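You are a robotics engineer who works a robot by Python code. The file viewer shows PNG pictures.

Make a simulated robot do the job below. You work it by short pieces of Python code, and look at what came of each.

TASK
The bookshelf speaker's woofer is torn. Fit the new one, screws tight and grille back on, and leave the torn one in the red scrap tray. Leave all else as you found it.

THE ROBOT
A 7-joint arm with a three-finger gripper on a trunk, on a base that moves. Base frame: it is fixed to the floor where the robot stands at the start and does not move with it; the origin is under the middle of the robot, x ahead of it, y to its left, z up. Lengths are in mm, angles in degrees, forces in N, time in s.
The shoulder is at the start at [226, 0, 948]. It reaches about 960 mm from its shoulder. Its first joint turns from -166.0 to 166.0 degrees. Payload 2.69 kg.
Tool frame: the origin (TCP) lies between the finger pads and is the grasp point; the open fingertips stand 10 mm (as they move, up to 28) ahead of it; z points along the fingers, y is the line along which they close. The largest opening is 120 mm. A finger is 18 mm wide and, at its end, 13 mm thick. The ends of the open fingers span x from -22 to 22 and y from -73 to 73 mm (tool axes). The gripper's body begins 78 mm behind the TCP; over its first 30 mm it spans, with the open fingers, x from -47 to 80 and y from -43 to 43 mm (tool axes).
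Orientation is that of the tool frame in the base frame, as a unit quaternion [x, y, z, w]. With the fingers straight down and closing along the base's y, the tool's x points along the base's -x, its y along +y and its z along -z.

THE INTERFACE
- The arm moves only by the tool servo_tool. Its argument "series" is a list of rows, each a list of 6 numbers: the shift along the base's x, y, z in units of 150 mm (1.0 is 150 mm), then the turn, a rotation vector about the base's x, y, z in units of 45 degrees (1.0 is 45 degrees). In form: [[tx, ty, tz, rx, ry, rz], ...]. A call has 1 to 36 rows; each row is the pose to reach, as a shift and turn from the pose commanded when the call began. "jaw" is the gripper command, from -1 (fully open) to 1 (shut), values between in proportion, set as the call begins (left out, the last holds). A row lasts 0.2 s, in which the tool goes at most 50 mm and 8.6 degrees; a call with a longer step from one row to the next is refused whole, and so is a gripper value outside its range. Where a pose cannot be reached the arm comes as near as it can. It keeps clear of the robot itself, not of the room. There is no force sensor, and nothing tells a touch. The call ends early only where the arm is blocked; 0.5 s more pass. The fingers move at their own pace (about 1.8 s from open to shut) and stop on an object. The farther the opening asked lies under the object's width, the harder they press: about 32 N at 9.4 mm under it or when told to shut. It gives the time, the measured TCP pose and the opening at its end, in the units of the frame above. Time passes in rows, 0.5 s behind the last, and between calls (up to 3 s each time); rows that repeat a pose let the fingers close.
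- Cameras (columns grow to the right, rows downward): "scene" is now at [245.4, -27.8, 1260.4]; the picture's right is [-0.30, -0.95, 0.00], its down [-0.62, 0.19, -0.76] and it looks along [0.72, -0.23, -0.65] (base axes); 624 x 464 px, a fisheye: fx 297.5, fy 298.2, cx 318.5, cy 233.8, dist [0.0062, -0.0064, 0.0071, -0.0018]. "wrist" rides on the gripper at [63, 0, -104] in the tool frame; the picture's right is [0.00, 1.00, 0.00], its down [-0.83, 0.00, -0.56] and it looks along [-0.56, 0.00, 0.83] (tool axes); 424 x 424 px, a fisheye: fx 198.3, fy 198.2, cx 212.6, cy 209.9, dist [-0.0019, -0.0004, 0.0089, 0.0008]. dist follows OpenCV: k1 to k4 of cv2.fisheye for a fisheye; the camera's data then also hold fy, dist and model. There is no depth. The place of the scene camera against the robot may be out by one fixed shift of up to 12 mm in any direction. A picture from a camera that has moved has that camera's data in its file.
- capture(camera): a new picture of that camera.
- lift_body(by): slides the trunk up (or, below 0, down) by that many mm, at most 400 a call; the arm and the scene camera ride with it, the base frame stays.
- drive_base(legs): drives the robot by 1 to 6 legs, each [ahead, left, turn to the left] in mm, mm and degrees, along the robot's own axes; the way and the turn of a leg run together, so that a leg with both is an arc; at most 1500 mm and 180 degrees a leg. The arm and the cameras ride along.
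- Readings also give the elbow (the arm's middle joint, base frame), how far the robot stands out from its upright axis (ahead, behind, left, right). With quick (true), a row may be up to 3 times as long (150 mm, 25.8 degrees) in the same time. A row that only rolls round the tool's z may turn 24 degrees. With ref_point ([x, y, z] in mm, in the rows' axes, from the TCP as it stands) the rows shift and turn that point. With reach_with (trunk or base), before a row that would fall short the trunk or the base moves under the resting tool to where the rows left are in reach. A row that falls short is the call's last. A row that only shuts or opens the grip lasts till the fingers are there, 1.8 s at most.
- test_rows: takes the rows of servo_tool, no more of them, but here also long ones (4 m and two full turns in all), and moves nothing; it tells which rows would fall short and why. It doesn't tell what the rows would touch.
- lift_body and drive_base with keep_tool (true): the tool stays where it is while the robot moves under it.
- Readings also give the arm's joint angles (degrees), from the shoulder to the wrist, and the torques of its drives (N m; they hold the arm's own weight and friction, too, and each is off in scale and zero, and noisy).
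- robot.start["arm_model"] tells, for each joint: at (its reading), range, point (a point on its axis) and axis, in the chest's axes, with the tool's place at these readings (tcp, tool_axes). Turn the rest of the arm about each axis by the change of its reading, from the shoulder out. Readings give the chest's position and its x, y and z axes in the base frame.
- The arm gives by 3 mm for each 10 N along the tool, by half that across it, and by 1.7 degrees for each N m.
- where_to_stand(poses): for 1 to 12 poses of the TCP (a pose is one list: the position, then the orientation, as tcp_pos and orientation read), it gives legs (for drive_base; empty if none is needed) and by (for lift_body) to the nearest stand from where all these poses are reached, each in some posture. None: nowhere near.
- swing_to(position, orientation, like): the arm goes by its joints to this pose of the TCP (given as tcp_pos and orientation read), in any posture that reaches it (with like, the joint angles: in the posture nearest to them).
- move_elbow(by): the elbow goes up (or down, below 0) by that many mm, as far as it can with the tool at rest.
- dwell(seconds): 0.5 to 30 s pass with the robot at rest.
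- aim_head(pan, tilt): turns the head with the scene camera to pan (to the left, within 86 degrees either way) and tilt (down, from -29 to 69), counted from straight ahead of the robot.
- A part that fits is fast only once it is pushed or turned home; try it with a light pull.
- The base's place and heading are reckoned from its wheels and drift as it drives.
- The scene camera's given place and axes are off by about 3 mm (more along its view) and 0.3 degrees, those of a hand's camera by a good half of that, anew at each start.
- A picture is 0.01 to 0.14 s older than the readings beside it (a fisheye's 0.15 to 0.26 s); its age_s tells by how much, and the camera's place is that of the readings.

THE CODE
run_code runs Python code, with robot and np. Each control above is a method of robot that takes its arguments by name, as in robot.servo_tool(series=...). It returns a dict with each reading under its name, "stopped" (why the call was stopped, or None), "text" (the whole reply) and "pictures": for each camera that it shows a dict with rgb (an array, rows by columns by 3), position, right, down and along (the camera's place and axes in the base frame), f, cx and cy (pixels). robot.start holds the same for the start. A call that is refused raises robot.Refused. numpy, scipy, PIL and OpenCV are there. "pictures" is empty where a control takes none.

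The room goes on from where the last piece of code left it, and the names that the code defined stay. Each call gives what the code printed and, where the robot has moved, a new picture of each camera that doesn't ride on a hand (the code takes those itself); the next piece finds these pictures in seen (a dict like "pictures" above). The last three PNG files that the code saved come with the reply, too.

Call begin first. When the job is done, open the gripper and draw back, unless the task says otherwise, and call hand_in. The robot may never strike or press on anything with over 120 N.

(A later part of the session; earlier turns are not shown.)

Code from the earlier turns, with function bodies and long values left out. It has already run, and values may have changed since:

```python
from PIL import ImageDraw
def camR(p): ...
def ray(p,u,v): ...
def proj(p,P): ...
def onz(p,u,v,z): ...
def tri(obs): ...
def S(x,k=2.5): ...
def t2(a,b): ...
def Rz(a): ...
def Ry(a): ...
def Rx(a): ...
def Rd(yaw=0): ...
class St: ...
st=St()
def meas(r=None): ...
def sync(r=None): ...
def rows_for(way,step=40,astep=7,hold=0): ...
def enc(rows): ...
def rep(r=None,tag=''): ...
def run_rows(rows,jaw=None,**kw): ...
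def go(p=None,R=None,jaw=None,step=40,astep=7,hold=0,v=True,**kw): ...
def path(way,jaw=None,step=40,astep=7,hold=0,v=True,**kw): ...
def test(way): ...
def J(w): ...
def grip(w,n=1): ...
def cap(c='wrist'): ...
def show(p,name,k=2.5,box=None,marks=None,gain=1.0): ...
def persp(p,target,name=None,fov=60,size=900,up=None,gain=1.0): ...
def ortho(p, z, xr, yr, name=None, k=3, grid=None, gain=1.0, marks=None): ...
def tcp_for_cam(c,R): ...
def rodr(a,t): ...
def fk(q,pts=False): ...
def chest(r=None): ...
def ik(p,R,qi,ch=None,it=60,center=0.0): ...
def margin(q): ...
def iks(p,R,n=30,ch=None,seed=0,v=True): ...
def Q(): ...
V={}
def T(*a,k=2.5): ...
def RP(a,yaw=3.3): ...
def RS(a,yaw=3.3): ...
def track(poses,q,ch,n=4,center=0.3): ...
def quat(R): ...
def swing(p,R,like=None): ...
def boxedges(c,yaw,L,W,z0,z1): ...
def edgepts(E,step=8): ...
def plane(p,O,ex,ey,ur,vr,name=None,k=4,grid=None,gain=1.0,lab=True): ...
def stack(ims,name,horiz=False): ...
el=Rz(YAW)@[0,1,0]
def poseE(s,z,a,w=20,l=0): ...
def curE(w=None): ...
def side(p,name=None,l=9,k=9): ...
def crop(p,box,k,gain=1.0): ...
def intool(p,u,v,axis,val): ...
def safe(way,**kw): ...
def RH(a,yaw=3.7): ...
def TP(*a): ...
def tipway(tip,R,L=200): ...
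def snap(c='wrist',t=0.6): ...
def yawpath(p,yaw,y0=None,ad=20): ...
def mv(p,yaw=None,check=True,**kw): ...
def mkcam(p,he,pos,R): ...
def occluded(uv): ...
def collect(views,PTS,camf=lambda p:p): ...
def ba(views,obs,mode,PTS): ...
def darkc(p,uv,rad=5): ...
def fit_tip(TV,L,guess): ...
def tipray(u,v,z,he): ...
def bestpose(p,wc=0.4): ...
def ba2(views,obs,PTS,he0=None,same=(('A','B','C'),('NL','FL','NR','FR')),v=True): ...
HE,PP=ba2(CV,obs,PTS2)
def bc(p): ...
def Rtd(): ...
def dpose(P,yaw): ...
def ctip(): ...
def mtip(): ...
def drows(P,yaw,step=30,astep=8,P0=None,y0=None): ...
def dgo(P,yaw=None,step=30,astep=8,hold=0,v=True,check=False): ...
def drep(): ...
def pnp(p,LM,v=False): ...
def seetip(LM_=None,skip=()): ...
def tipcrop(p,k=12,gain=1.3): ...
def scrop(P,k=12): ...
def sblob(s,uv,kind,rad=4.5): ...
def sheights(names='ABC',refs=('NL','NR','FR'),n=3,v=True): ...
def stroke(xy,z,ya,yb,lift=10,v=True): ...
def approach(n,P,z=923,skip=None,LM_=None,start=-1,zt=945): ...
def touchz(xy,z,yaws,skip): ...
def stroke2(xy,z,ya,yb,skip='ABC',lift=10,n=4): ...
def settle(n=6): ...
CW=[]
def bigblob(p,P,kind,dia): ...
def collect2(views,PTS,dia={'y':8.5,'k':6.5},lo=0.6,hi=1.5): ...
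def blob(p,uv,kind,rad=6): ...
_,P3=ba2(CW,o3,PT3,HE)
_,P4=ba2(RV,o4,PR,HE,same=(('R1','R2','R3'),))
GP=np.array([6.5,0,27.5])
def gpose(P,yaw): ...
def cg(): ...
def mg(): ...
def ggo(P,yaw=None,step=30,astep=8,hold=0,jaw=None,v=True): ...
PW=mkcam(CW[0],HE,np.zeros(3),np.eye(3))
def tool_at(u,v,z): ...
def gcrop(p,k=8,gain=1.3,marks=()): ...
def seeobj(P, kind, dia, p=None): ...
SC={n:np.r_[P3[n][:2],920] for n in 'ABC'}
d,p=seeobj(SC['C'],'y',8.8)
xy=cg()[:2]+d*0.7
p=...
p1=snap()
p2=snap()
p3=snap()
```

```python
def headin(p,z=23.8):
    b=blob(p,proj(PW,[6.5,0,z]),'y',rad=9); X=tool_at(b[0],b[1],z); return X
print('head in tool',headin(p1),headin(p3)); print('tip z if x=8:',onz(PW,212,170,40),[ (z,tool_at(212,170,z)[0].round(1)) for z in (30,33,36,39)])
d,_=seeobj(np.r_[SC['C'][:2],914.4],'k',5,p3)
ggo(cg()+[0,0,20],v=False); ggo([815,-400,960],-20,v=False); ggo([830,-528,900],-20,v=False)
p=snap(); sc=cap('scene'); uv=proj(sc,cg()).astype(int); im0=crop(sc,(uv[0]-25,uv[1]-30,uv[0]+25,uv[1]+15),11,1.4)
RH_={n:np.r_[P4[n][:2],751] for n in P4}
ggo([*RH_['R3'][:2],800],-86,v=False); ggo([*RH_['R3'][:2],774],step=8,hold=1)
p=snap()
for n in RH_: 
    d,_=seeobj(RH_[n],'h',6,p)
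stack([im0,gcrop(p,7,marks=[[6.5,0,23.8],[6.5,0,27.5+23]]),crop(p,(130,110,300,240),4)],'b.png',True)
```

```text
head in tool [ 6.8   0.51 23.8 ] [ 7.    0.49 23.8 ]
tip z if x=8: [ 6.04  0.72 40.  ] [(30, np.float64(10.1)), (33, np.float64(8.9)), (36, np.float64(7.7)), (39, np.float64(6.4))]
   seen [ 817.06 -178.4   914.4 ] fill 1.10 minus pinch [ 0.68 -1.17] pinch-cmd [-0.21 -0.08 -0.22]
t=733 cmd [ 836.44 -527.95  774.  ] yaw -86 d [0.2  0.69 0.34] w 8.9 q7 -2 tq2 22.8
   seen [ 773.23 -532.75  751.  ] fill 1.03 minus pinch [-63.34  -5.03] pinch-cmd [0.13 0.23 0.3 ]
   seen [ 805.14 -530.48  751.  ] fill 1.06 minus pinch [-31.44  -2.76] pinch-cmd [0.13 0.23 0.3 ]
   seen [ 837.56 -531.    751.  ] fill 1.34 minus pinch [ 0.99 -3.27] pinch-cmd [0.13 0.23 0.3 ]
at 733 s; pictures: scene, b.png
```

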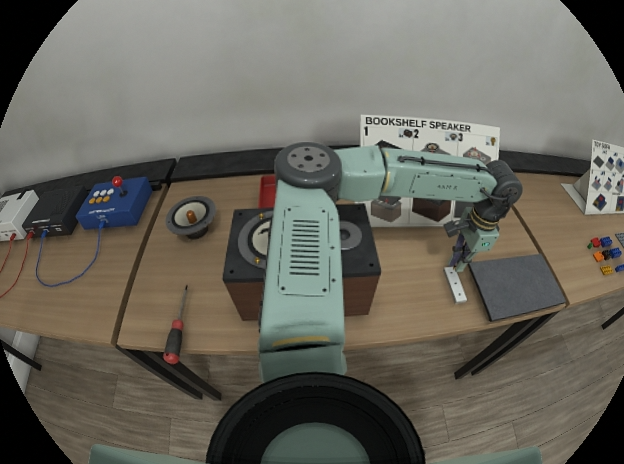

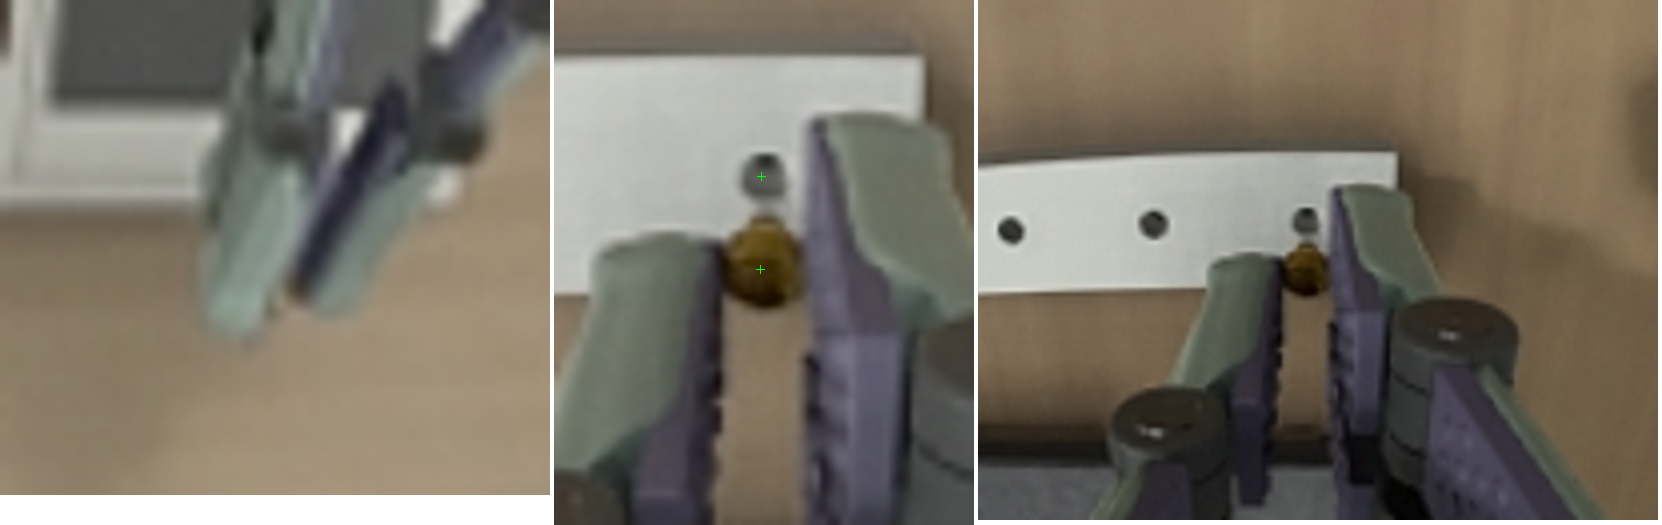

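```python
xy=cg()[:2]+[0.2,-0.7]; ims=[]
for z in [762,756,753,751.5]:
    ggo([*xy,z],step=3,hold=1); p=snap(); pos,R=bestpose(p,0); print('      z %.1f'%(pos+R@GP)[2], st.r['joint torques'][1],headin(p)); ims.append(gcrop(p,6,marks=[[6.5,0,23.8]]))
stack(ims,'b.png',True)
```

```text
t=735 cmd [ 836.64 -528.65  762.  ] yaw -86 d [-0.26  0.16  0.83] w 8.9 q7 -2 tq2 22.5
      z 763.0 23.21 [ 7.12  0.33 23.8 ]
t=736 cmd [ 836.64 -528.65  756.  ] yaw -86 d [-0.6   0.79 -0.46] w 8.9 q7 -2 tq2 23.1
      z 755.5 23.46 [ 6.97  0.33 23.8 ]
t=737 cmd [ 836.64 -528.65  753.  ] yaw -86 d [-0.04 -0.17  0.35] w 8.9 q7 -2 tq2 22.5
      z 753.2 23.16 [ 6.75  0.33 23.8 ]
t=738 cmd [ 836.64 -528.65  751.5 ] yaw -86 d [-0.57  0.63  0.45] w 8.9 q7 -2 tq2 22.2
      z 751.2 22.02 [ 6.73  0.33 23.8 ]
at 739 s; pictures: scene, b.png
```

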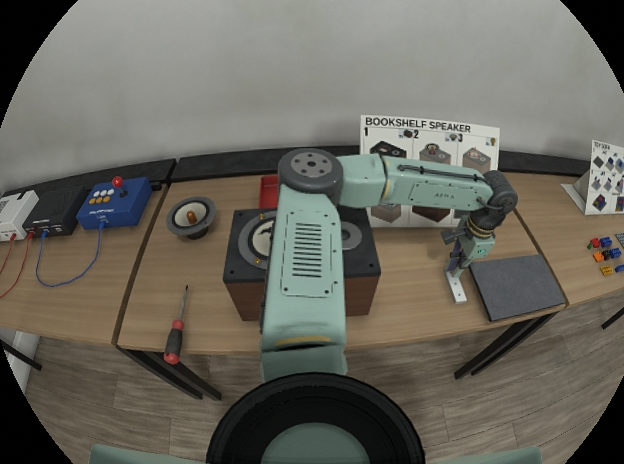

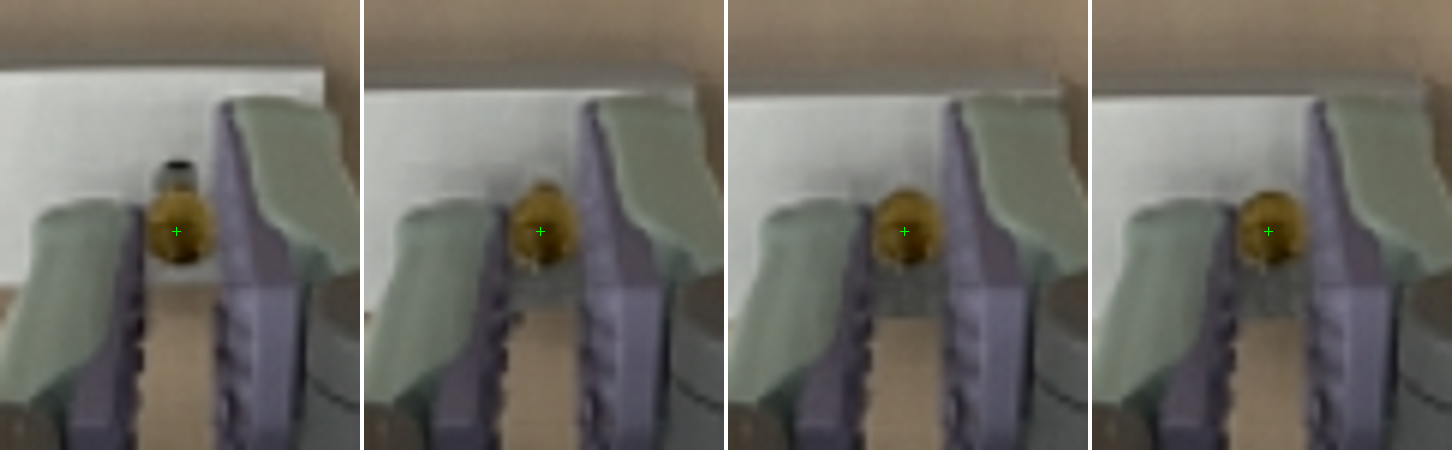

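```python
ggo(cg()+[0,0,0.5],jaw=J(16),hold=4); p1=snap()
ggo(cg()+[0,0,25],step=5,hold=1); p2=snap()
ggo(cg()+[-10,0,10],-10,jaw=J(18),v=False); p3=snap()
b2=blob(p2,proj(bc(p2),RH_['R3']+[0,0,3]),'y',rad=9); b3=blob(p3,proj(bc(p3),RH_['R3']+[0,0,3]),'y',rad=9)
print(tri([(bc(p2),*b2[:2]),(bc(p3),*b3[:2])]))
stack([gcrop(p,7,marks=[[6.5,0,23.8]]) for p in (p1,p2,p3)],'b.png',True)
```

```text
t=740 cmd [ 836.64 -528.65  752.  ] yaw -86 d [-0.11  0.54 -0.1 ] w 15.9 q7 -2 tq2 23.3
t=742 cmd [ 836.64 -528.65  777.  ] yaw -86 d [-0.61 -1.26 -0.4 ] w 15.9 q7 -2 tq2 22.3
(array([ 836.72, -528.7 ,  752.07]), [0.19, 0.19])
at 746 s; pictures: scene, b.png
```

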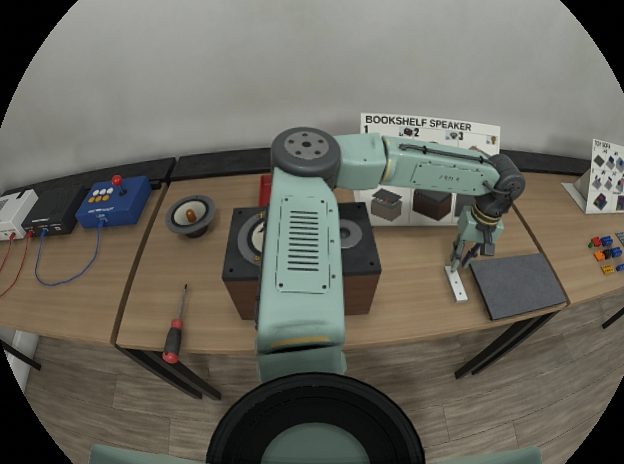

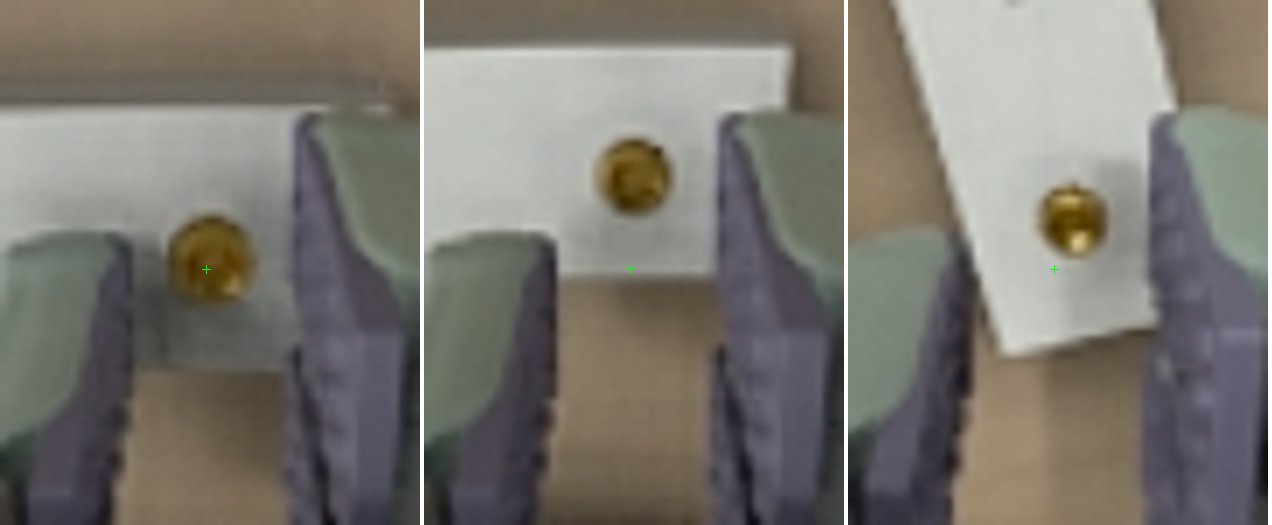

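```python
def turn(yaw):
    # roll in place about the tool's own axis
    n=max(1,int(np.ceil(abs(yaw-st.yaw)/20))); y0=st.yaw; p0=st.cp.copy()
    run_rows([(p0,Rd(y0+(yaw-y0)*i/n)) for i in range(1,n+1)]); st.yaw=yaw
def pick_screw(P,yaw,zg,zhover=10,w=18):
    turn(yaw); ggo([*P[:2],P[2]+30],jaw=J(w),v=False); ggo([*P[:2],P[2]+zhover],step=8,hold=1,v=False)
    d,p0=seeobj(P,'y',8.8)
    if d is None or np.abs(d).max()>3: print('too far off'); return None
    xy=cg()[:2]+d*0.8
    ggo([*xy,zg+3],step=4,v=False); ggo([*xy,zg],step=2,hold=1)
    ggo(cg(),jaw=J(12),hold=2,v=False); ggo(cg(),jaw=J(3),hold=4); p1=snap()
    ggo(cg()+[0,0,4],step=1.5,hold=1,v=False); ggo(cg()+[0,0,21],step=4,hold=1); p2=snap()
    print('head in tool',headin(p1),headin(p2))
    return stack([gcrop(p,6,marks=[[6.5,0,23.8]]) for p in (p0,p1,p2)],None,True)
def over_rest(n):
    ggo([*cg()[:2],960],v=False); turn(-86); ggo([815,-430,960],v=False); ggo([*RH_[n][:2],880],v=False)
    ggo([*RH_[n][:2],800],v=False); ggo([*RH_[n][:2],779],step=8,hold=1,v=False)
    p=snap(); h=headin(p); b=blob(p,proj(bc(p),RH_[n]),'h',rad=5)
    pos,R=bestpose(p); X=onz(bc(p),b[0],b[1],750.5); g=pos+R@[h[0]-0.2,h[1]-0.1,27.5]
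    print('head',h,'hole',X,'hole-screw',(X-g)[:2]); return (X-g)[:2],gcrop(p,6,marks=[[6.5,0,23.8]])
def into_rest(d):
    xy=cg()[:2]+d; ims=[]
    for z in [762,755,752]:
        ggo([*xy,z],step=3,hold=1,v=False); p=snap(); pos,R=bestpose(p,0); h=headin(p); zz=(pos+R@GP)[2]; print('      z %.1f'%zz, st.r['joint torques'][1],h); ims.append(gcrop(p,6,marks=[[6.5,0,23.8]]))
        if zz-z>2.2: print('blocked'); ggo([*xy,765],step=3); return stack(ims,None,True)
    return stack(ims,None,True)
def let_go():
    ggo(cg(),jaw=J(16),hold=4,v=False); ggo(cg()+[0,0,25],step=5,hold=1,v=False); return gcrop(snap(),6)
def to_speaker():
    ggo([*cg()[:2],880],v=False); ggo([815,-430,960],v=False); ggo([815,-200,960],v=False)
to_speaker()
im1=pick_screw(SC['B'],3,916.3)
if im1 is not None and st.r['grip_width']>7:
    d,im2=over_rest('R2'); stack([im1,im2],'b.png',True)
```

```text
seen [864.34 -77.59 920.  ] fill 0.98 minus pinch [-0.95  0.01] pinch-cmd [ 0.11 -0.21  0.16]
t=756 cmd [864.42 -77.38 916.3 ] yaw 3 d [ 0.09 -0.14 -0.8 ] w 18.1 q7 -43 tq2 19.5
t=759 cmd [864.42 -77.38 916.3 ] yaw 3 d [-0.01 -0.14 -0.8 ] w 9.3 q7 -43 tq2 19.7
t=762 cmd [864.42 -77.38 941.3 ] yaw 3 d [ 0.79 -1.34  1.5 ] w 9.3 q7 -43 tq2 20.1
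head in tool [ 5.88  0.43 23.8 ] [ 6.25  0.45 23.8 ]
head [ 5.89  0.5  23.8 ] hole [ 803.92 -531.13  750.5 ] hole-screw [-0.17  0.15]
at 772 s; pictures: scene, b.png
```

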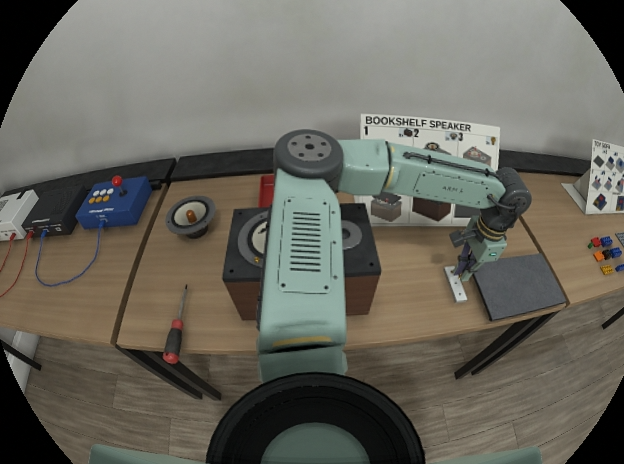

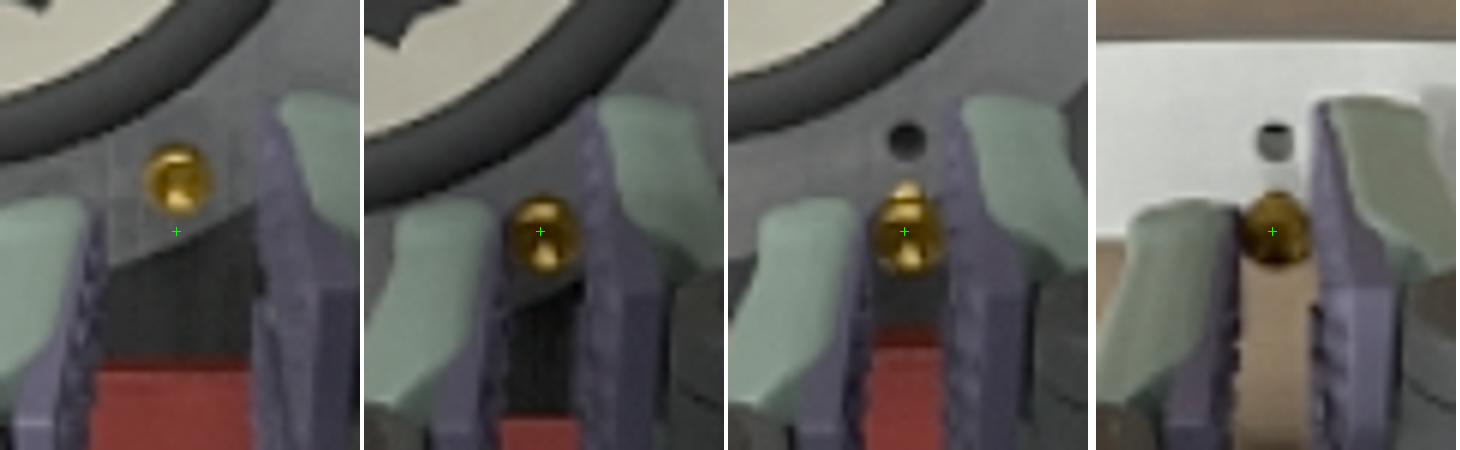

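```python
im3=into_rest(d)
if cg()[2]<754:
    im4=let_go(); to_speaker()
    im1=pick_screw(SC['A'],100,916.3)
    if im1 is not None and st.r['grip_width']>7:
        d,im2=over_rest('R1'); stack([stack([im3,im4],None,True),stack([im1,im2],None,True)],'b.png')
else: im3.save('b.png')
```

```text
z 761.6 22.67 [ 6.6   0.39 23.8 ]
      z 755.7 22.25 [ 6.4   0.43 23.8 ]
      z 752.9 22.42 [ 6.08  0.37 23.8 ]
   seen [753.62 -86.12 920.  ] fill 1.04 minus pinch [-0.47 -0.89] pinch-cmd [ 0.08 -0.42  0.53]
t=792 cmd [753.63 -85.53 916.3 ] yaw 100 d [0.12 0.22 0.5 ] w 17.7 q7 -146 tq2 15.5
t=795 cmd [753.63 -85.53 916.3 ] yaw 100 d [0.12 0.32 0.4 ] w 8.8 q7 -146 tq2 16.0
t=798 cmd [753.63 -85.53 941.3 ] yaw 100 d [ 0.82 -0.18 -0.8 ] w 8.8 q7 -146 tq2 16.5
head in tool [ 7.66  0.35 23.8 ] [ 7.22  0.33 23.8 ]
head [ 7.03  0.41 23.8 ] hole [ 772.49 -533.05  750.5 ] hole-screw [-0.12 -0.27]
at 809 s; pictures: scene, b.png
```

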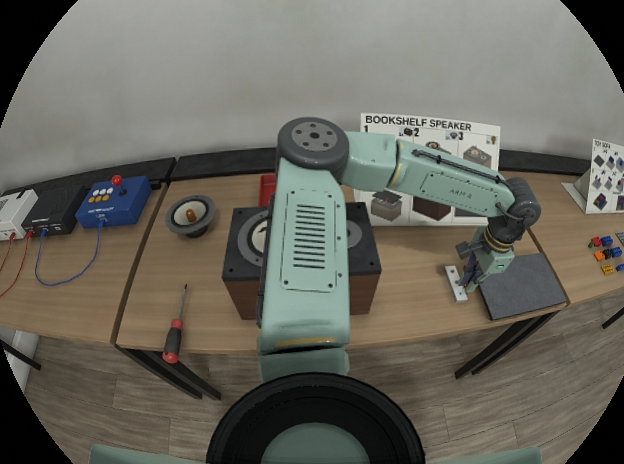

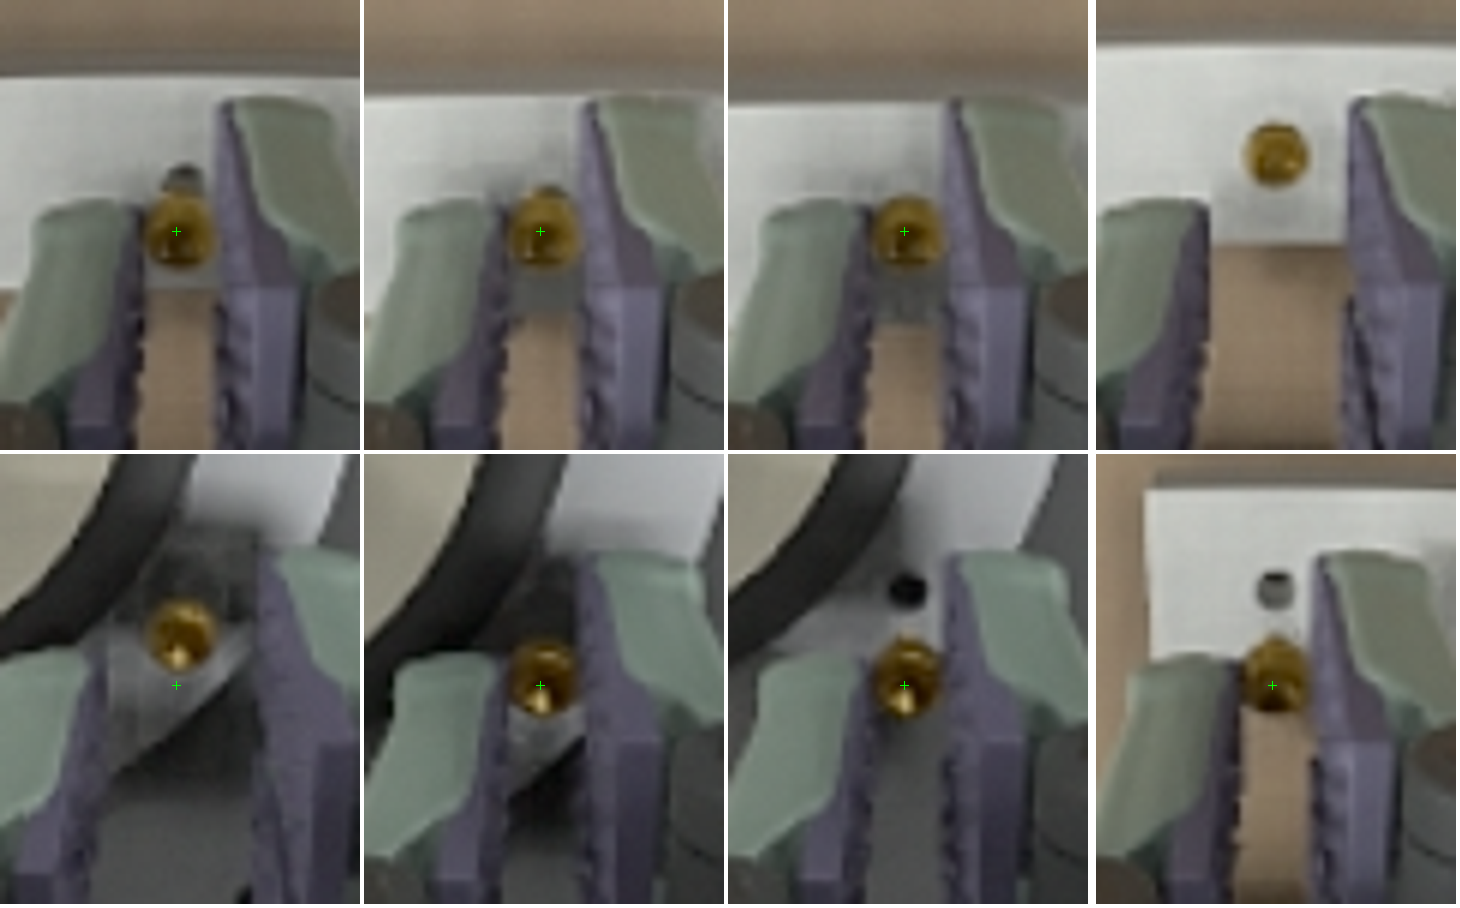

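```python
im3=into_rest(d)
if cg()[2]<754:
    im4=let_go(); ggo([804,-560,810],v=False); pr=snap(); V['rest_full']=pr
    stack([im3,im4,crop(pr,(140,80,290,200),3.7)],'b.png',True)
    to_speaker()
    mv([812,-150,990],-90,jaw=J(50)); V['ow']=snap()
    mv([960,-120,1000],0); V['tray']=snap(); print(Q())
    ortho(bc(V['tray']),745,(900,1260),(-330,250),'c.png',k=2.2,grid=50,gain=1.2)
```

```text
z 762.0 21.15 [ 7.58  0.4  23.8 ]
      z 755.0 22.05 [ 7.27  0.39 23.8 ]
      z 752.4 21.67 [ 7.14  0.36 23.8 ]
 t=824 tcp [ 811.3 -150.6  991.3] err [-0.7 -0.6  1.3] aerr [-0.    0.16 -0.  ] w 50.1 stop None
 t=827 tcp [ 885.5 -135.7  994.5] err [-0.5 -0.7 -0.5] aerr [ 0.06 -0.15  0.18] w 50.1 stop None
 t=829 tcp [ 959.7 -120.3 1001.4] err [-0.3 -0.3  1.4] aerr [ 0.   -0.11  0.  ] w 49.7 stop None
[ -54.4  112.3   83.1   87.1 -111.9  -97.4  -35.1]
at 829 s; pictures: scene, c.png
```

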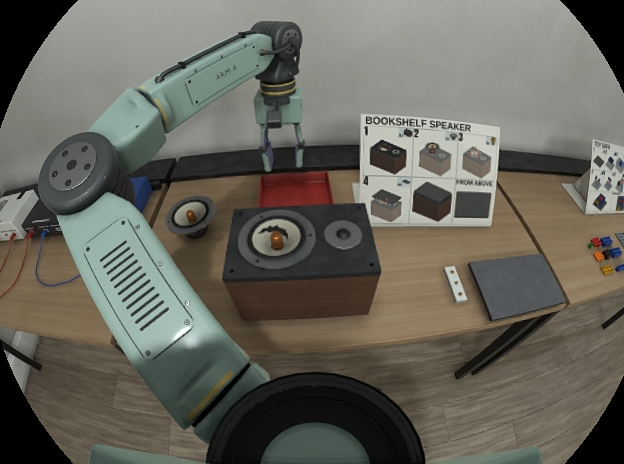

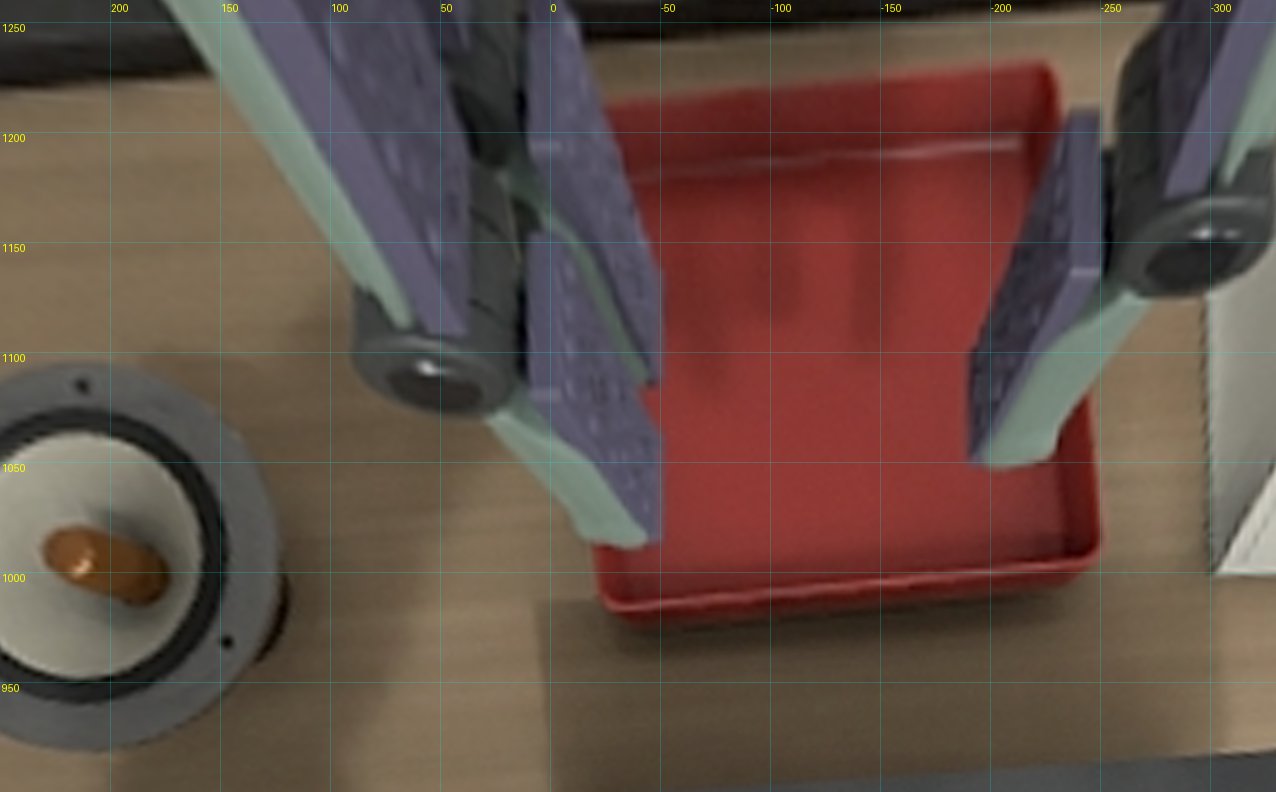

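```python
c0,c1,c2,c3=[bc(p) for p in CW]
def P2_(u,v,col,row): return (62+S(u-604*col,2),S(v-524*row,2))
print('tear left',tri([(c0,*P2_(329,145,0,0)),(c1,*P2_(807,258,1,0)),(c2,*P2_(397,795,0,1)),(c3,*P2_(881,879,1,1))]))
print('tear right',tri([(c0,*P2_(322,265,0,0)),(c1,*P2_(934,252,1,0)),(c2,*P2_(272,783,0,1)),(c3,*P2_(862,760,1,1))]))
# holes of the old woofer
HO={}
for n in 'ABC':
    b=bigblob(V['ow'],np.r_[SC[n][:2],914.4],'h',5.5); HO[n]=onz(bc(V['ow']),b[0],b[1],914.4); print(n,HO[n],b[3])
O=np.mean([HO[n] for n in 'ABC'],0); print(O, np.mean([SC[n] for n in 'ABC'],0))
V['h8']['cp']=V['h8']['tcp']; V['h8']['cR']=V['h8']['R']
mv([780,-113,960],0,jaw=J(90)); V['ow2']=snap()
stack([plane(bc(V['h8']),[809,-126,0],-el,[0,0,1],(-55,55),(885,935),k=7,grid=5,gain=1.5),
       plane(bc(V['tray']),[996,157,0],np.array([0.95,-0.31,0]),[0,0,1],(-80,80),(730,850),k=4,grid=10,gain=1.5),crop(V['rest_full'],(140,80,290,200),3)],'d.png')
show(V['ow2'],'e.png',k=4,box=(80,80,345,300))
```

```text
tear left (array([823.02, -75.35, 909.04]), [0.27, 0.98, 0.93, 0.49])
tear right (array([ 821.75, -133.87,  895.09]), [0.48, 1.22, 1.23, 0.68])
A [754.3  -85.14 914.4 ] 1.1631066512665118
B [865.44 -77.61 914.4 ] 1.2110626640850244
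C [ 816.29 -177.43  914.4 ] 0.9631842758616093
[ 812.01 -113.39  914.4 ] [ 811.83 -113.36  920.  ]
 t=831 tcp [ 779.5 -112.9  959.5] err [-0.5  0.1 -0.5] aerr [ 0.   -0.57 -0.11] w 89.9 stop None
at 831 s; pictures: scene, d.png, e.png
```

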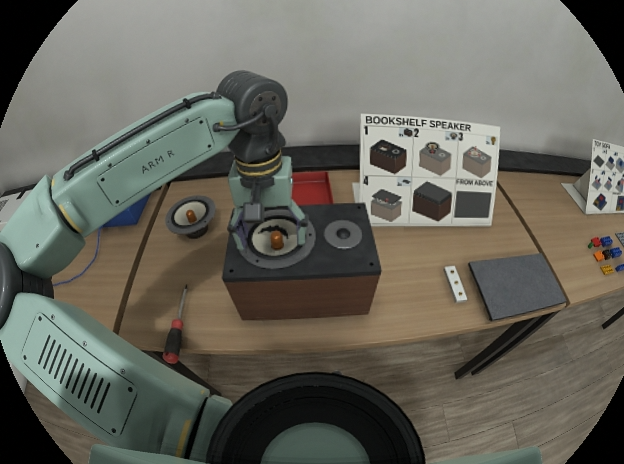

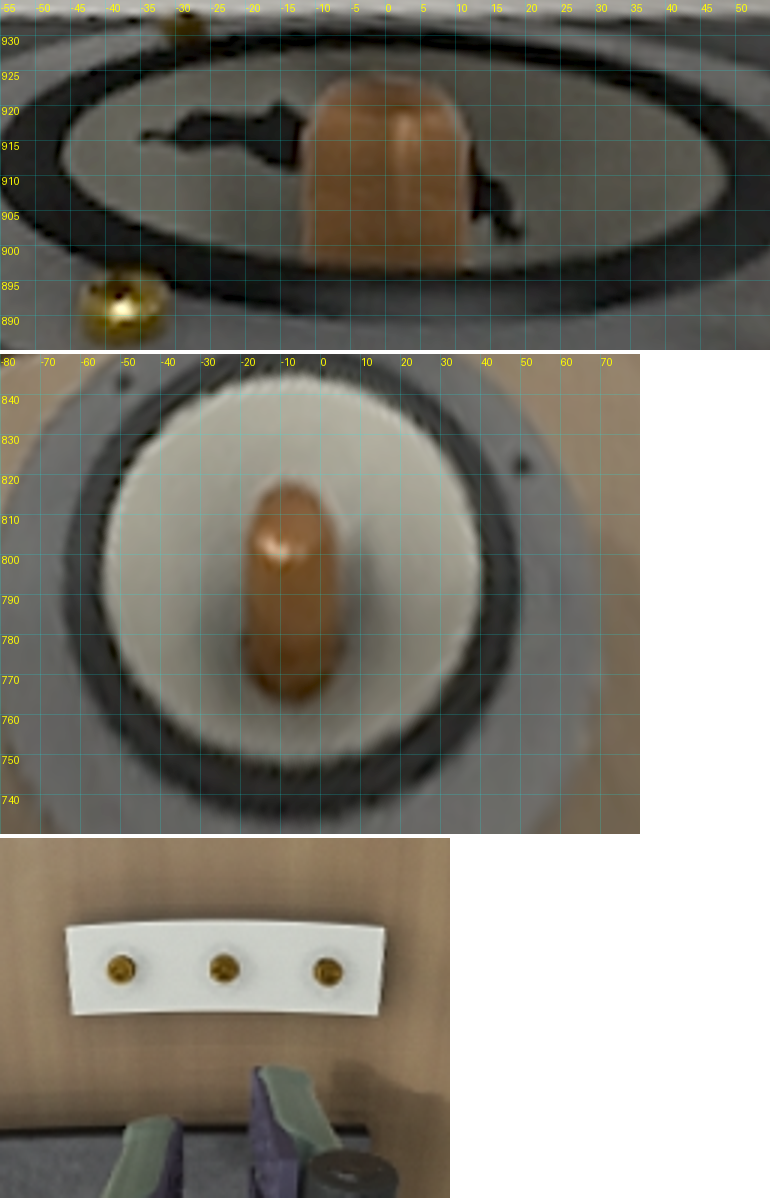

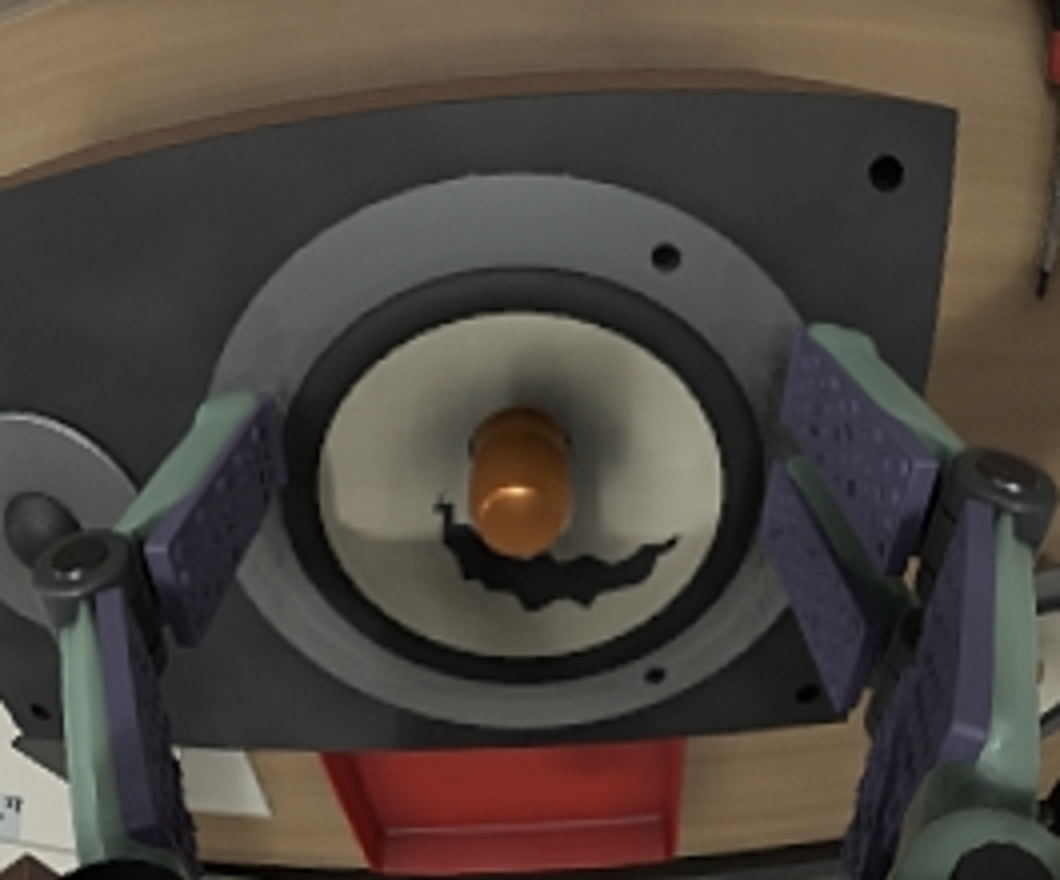

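```python
O=np.array([811.9,-113.4])
mv([790,-113,975],-86,jaw=J(31),v=False)
mv([*O,960],-86,v=False); go([*O,945],step=5,hold=1); p0=snap()
go([*O,935],step=3,hold=1); print(st.r['joint torques']); p1=snap()
go(jaw=J(26),hold=2,v=False); go(jaw=1,hold=4); p2=snap(); V['og']=p2; print(st.r['joint torques'])
go([*O,941],step=2,hold=1); p3=snap(); print(st.r['joint torques'])
stack([stack([crop(p,(92,20,332,240),2.8,1.2) for p in pp_],None,True) for pp_ in ((p0,p1),(p2,p3))],'b.png')
```

```text
t=837 tcp [ 811.3 -115.4  945.5] err [-0.6 -2.   0.5] aerr [-0.09  0.24 -0.03] w 31.2 stop None
 t=838 tcp [ 812.2 -113.4  935.2] err [0.3 0.  0.2] aerr [-0.09  0.24 -0.03] w 31.2 stop None
[0.07, 16.71, -6.97, -1.26, -0.2, 0.06, 0.08]
 t=842 tcp [ 812.1 -113.5  935.5] err [ 0.2 -0.1  0.5] aerr [-0.09  0.24 -0.03] w 23.1 stop None
[0.09, 16.92, -7.12, -1.81, -0.04, 0.25, 0.07]
 t=843 tcp [ 812.6 -113.4  938.1] err [ 0.7  0.  -2.9] aerr [-0.09  0.24 -0.03] w 23.1 stop None
[0.66, 19.04, -8.69, -2.84, -0.36, 0.07, 0.06]
at 844 s; pictures: scene, b.png
```

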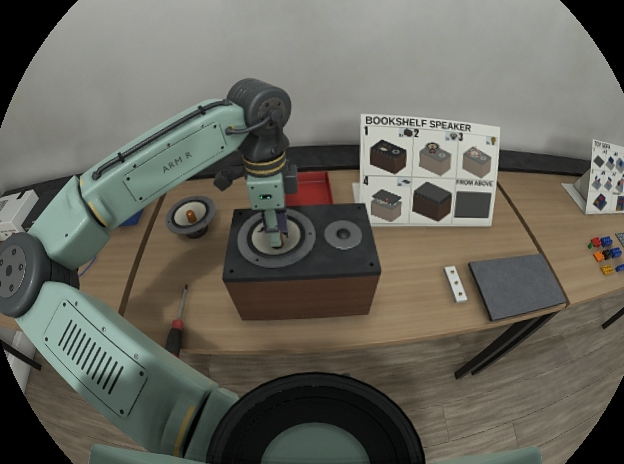

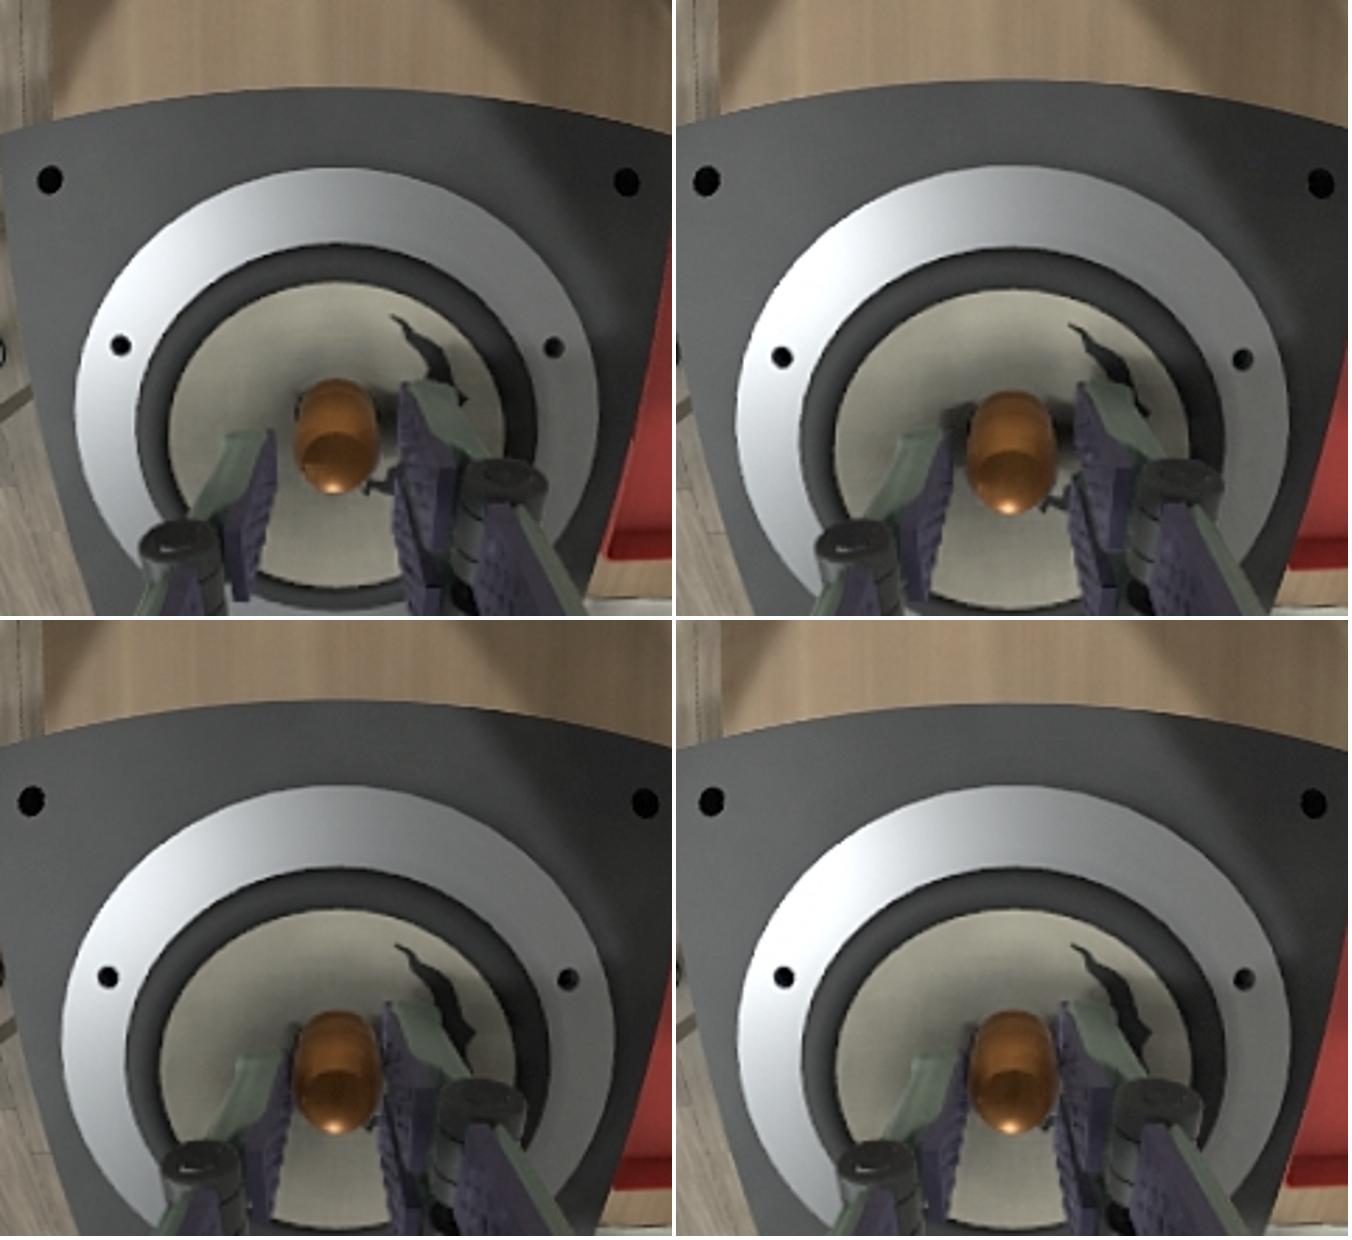

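```python
go([*O,965],step=5,hold=1); print(st.r['joint torques']); s1=cap('scene')
go([*O,1025],step=10,hold=1); print(st.r['joint torques']); p4=snap(); s2=cap('scene')
stack([stack([crop(s,(215,150,345,290),5,1.3) for s in (s1,s2)],None,True),crop(p4,(92,20,332,240),2.8,1.2)],'b.png')
```

```text
t=845 tcp [ 811.8 -113.9  965.9] err [-0.1 -0.5  0.9] aerr [-0.09  0.24 -0.03] w 23.1 stop None
[0.77, 18.5, -7.84, -2.65, -0.23, 0.06, 0.07]
 t=846 tcp [ 812.8 -114.5 1025.5] err [ 0.9 -1.1  0.5] aerr [-0.17  0.16  0.05] w 23.1 stop None
[0.54, 18.73, -8.47, -4.2, -0.19, 0.06, 0.02]
at 847 s; pictures: scene, b.png
```

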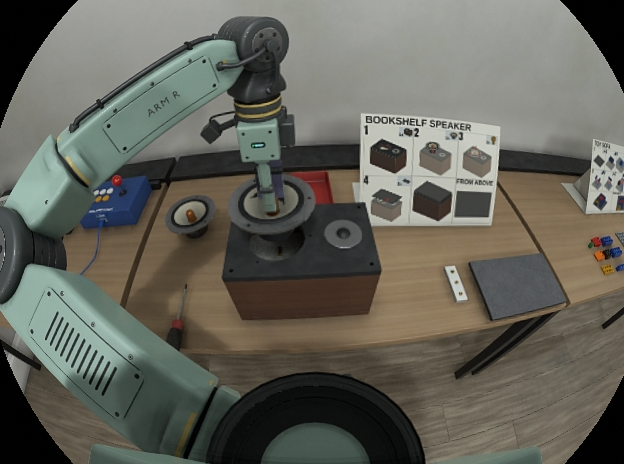

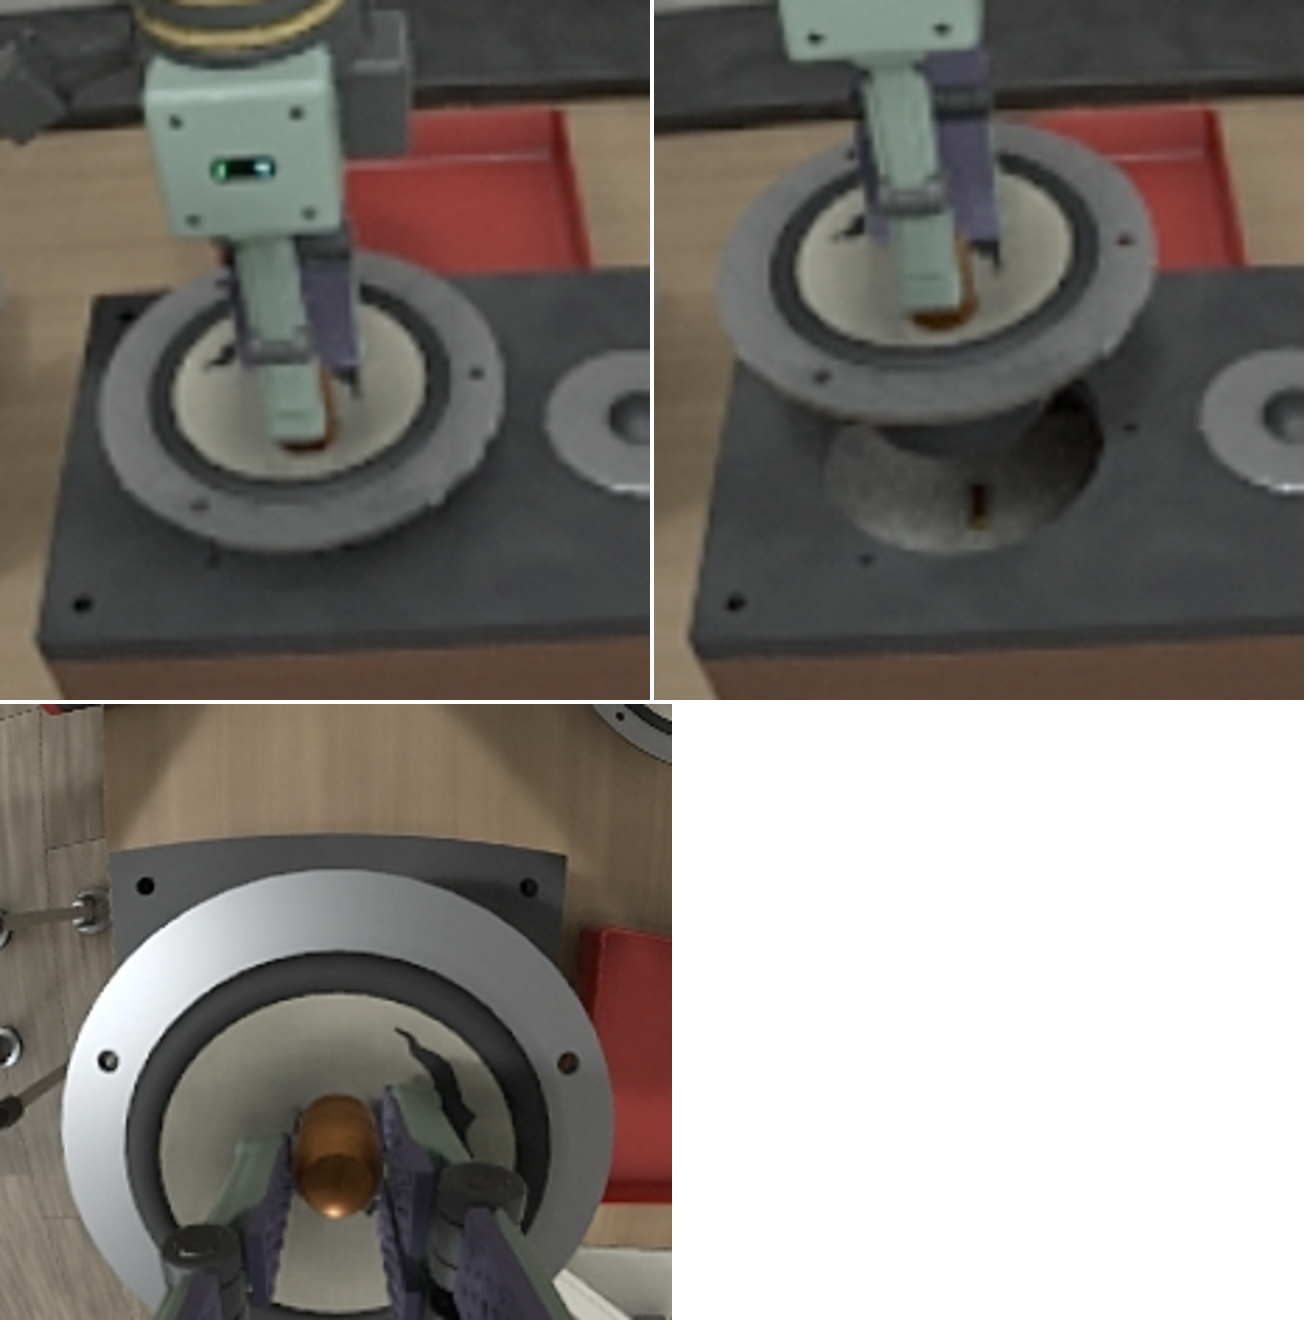

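```python
ok=safe([([960,-120,1025],None),([1078,-126,960],None),([1078,-126,850],None)],step=20)
if ok:
    print(Q(),st.r['elbow'],st.r['joint torques'])
    p5=snap()
    for z in [835,828,824,821,818,815]:
        go([1078,-126,z],step=3,hold=1); print(st.r['joint torques'][1])
        if meas()[0][2]-z>2.2: break
    s1=cap('scene'); p6=snap()
    stack([crop(s1,(230,130,360,240),6,1.3),crop(p6,(62,0,362,260),2.5,1.2)],'b.png',True)
```

```text
t=852 tcp [1077.  -126.6  848.6] err [-1.  -0.6 -1.4] aerr [-0.17  0.16 -0.03] w 23.1 stop None
[-36.5  96.1  91.4  61.6 -96.2 -91.9  61.2] [737.0, -8.6, 1068.9] [0.09, 33.9, -8.24, -0.04, -0.19, -0.05, 0.11]
 t=854 tcp [1077.5 -127.2  834.1] err [-0.5 -1.2 -0.9] aerr [-0.09  0.24 -0.03] w 23.1 stop None
34.19
 t=855 tcp [1077.3 -126.6  831. ] err [-0.7 -0.6  3. ] aerr [-0.17  0.16 -0.03] w 23.1 stop None
29.93
at 856 s; pictures: scene, b.png
```

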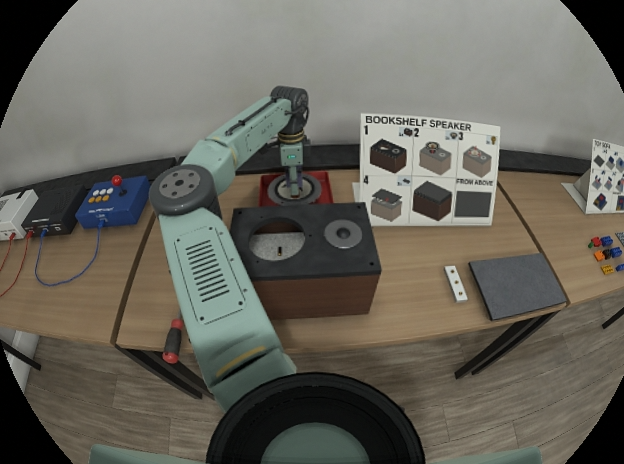

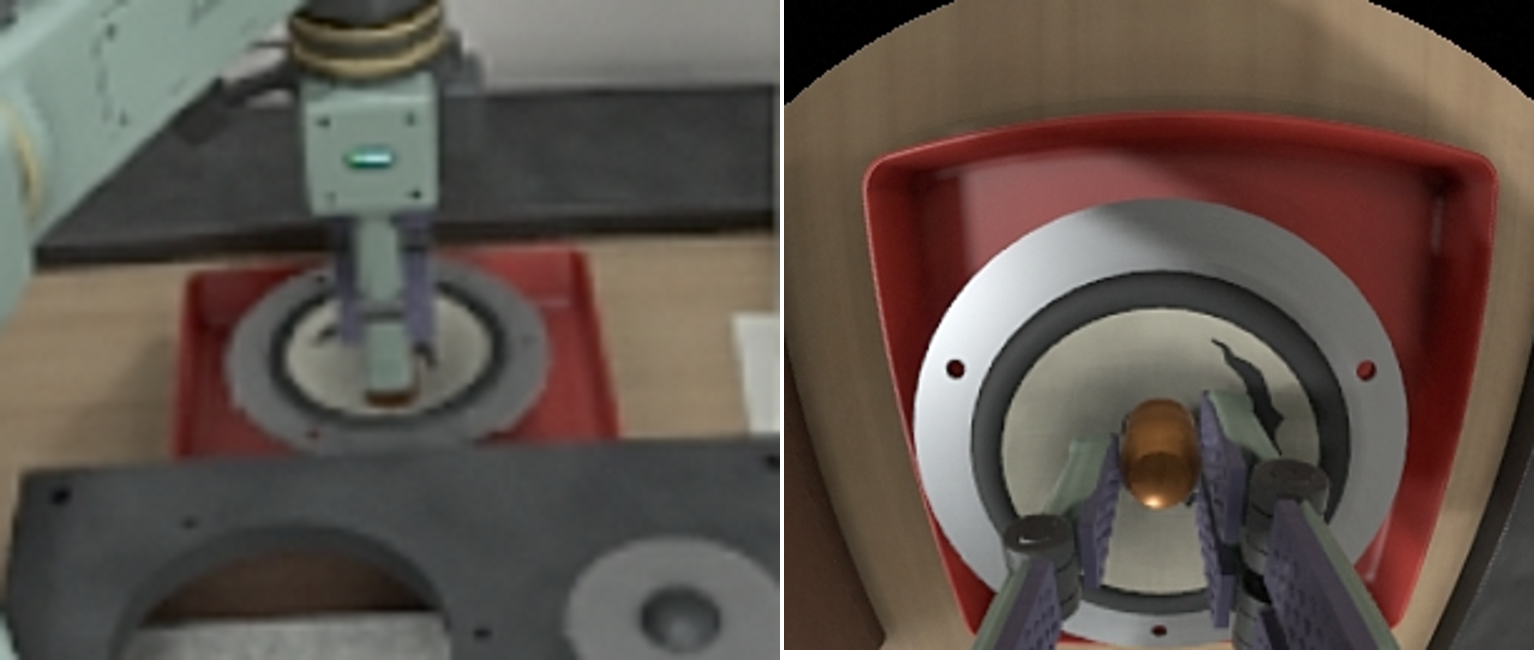

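```python
go([1078,-126,829.5],hold=1,v=False); go(jaw=J(32),hold=4); go([1078,-126,880],step=8); p7=snap()
safe([([1040,-126,960],None),([900,-125,1000],None),([812,-175,990],None)],jaw=J(90)); V['cab1']=snap()
mv([850,-113,965],0); V['cab2']=snap()
stack([crop(V['cab1'],(92,0,332,200),3,1.5),crop(V['cab2'],(92,20,332,220),3,1.5)],'b.png',True)
crop(p7,(62,0,362,260),2,1.2).save('c.png')
```

```text
t=858 tcp [1078.6 -126.   829.8] err [0.6 0.  0.3] aerr [-0.17  0.16 -0.03] w 32.0 stop None
 t=860 tcp [1078.4 -126.5  880.6] err [ 0.4 -0.5  0.6] aerr [-0.17  0.16 -0.03] w 32.0 stop None
 t=863 tcp [ 812.1 -174.5  990.4] err [0.1 0.5 0.4] aerr [0.16 0.01 0.05] w 89.4 stop None
 t=866 tcp [ 831.4 -144.   977.3] err [ 0.4  0.  -0.2] aerr [-0.21  0.08 -0.07] w 89.4 stop None
 t=868 tcp [ 848.4 -113.1  964.8] err [-1.6 -0.1 -0.2] aerr [-0.11  0.11  0.23] w 89.4 stop None
at 868 s; pictures: scene, b.png, c.png
```

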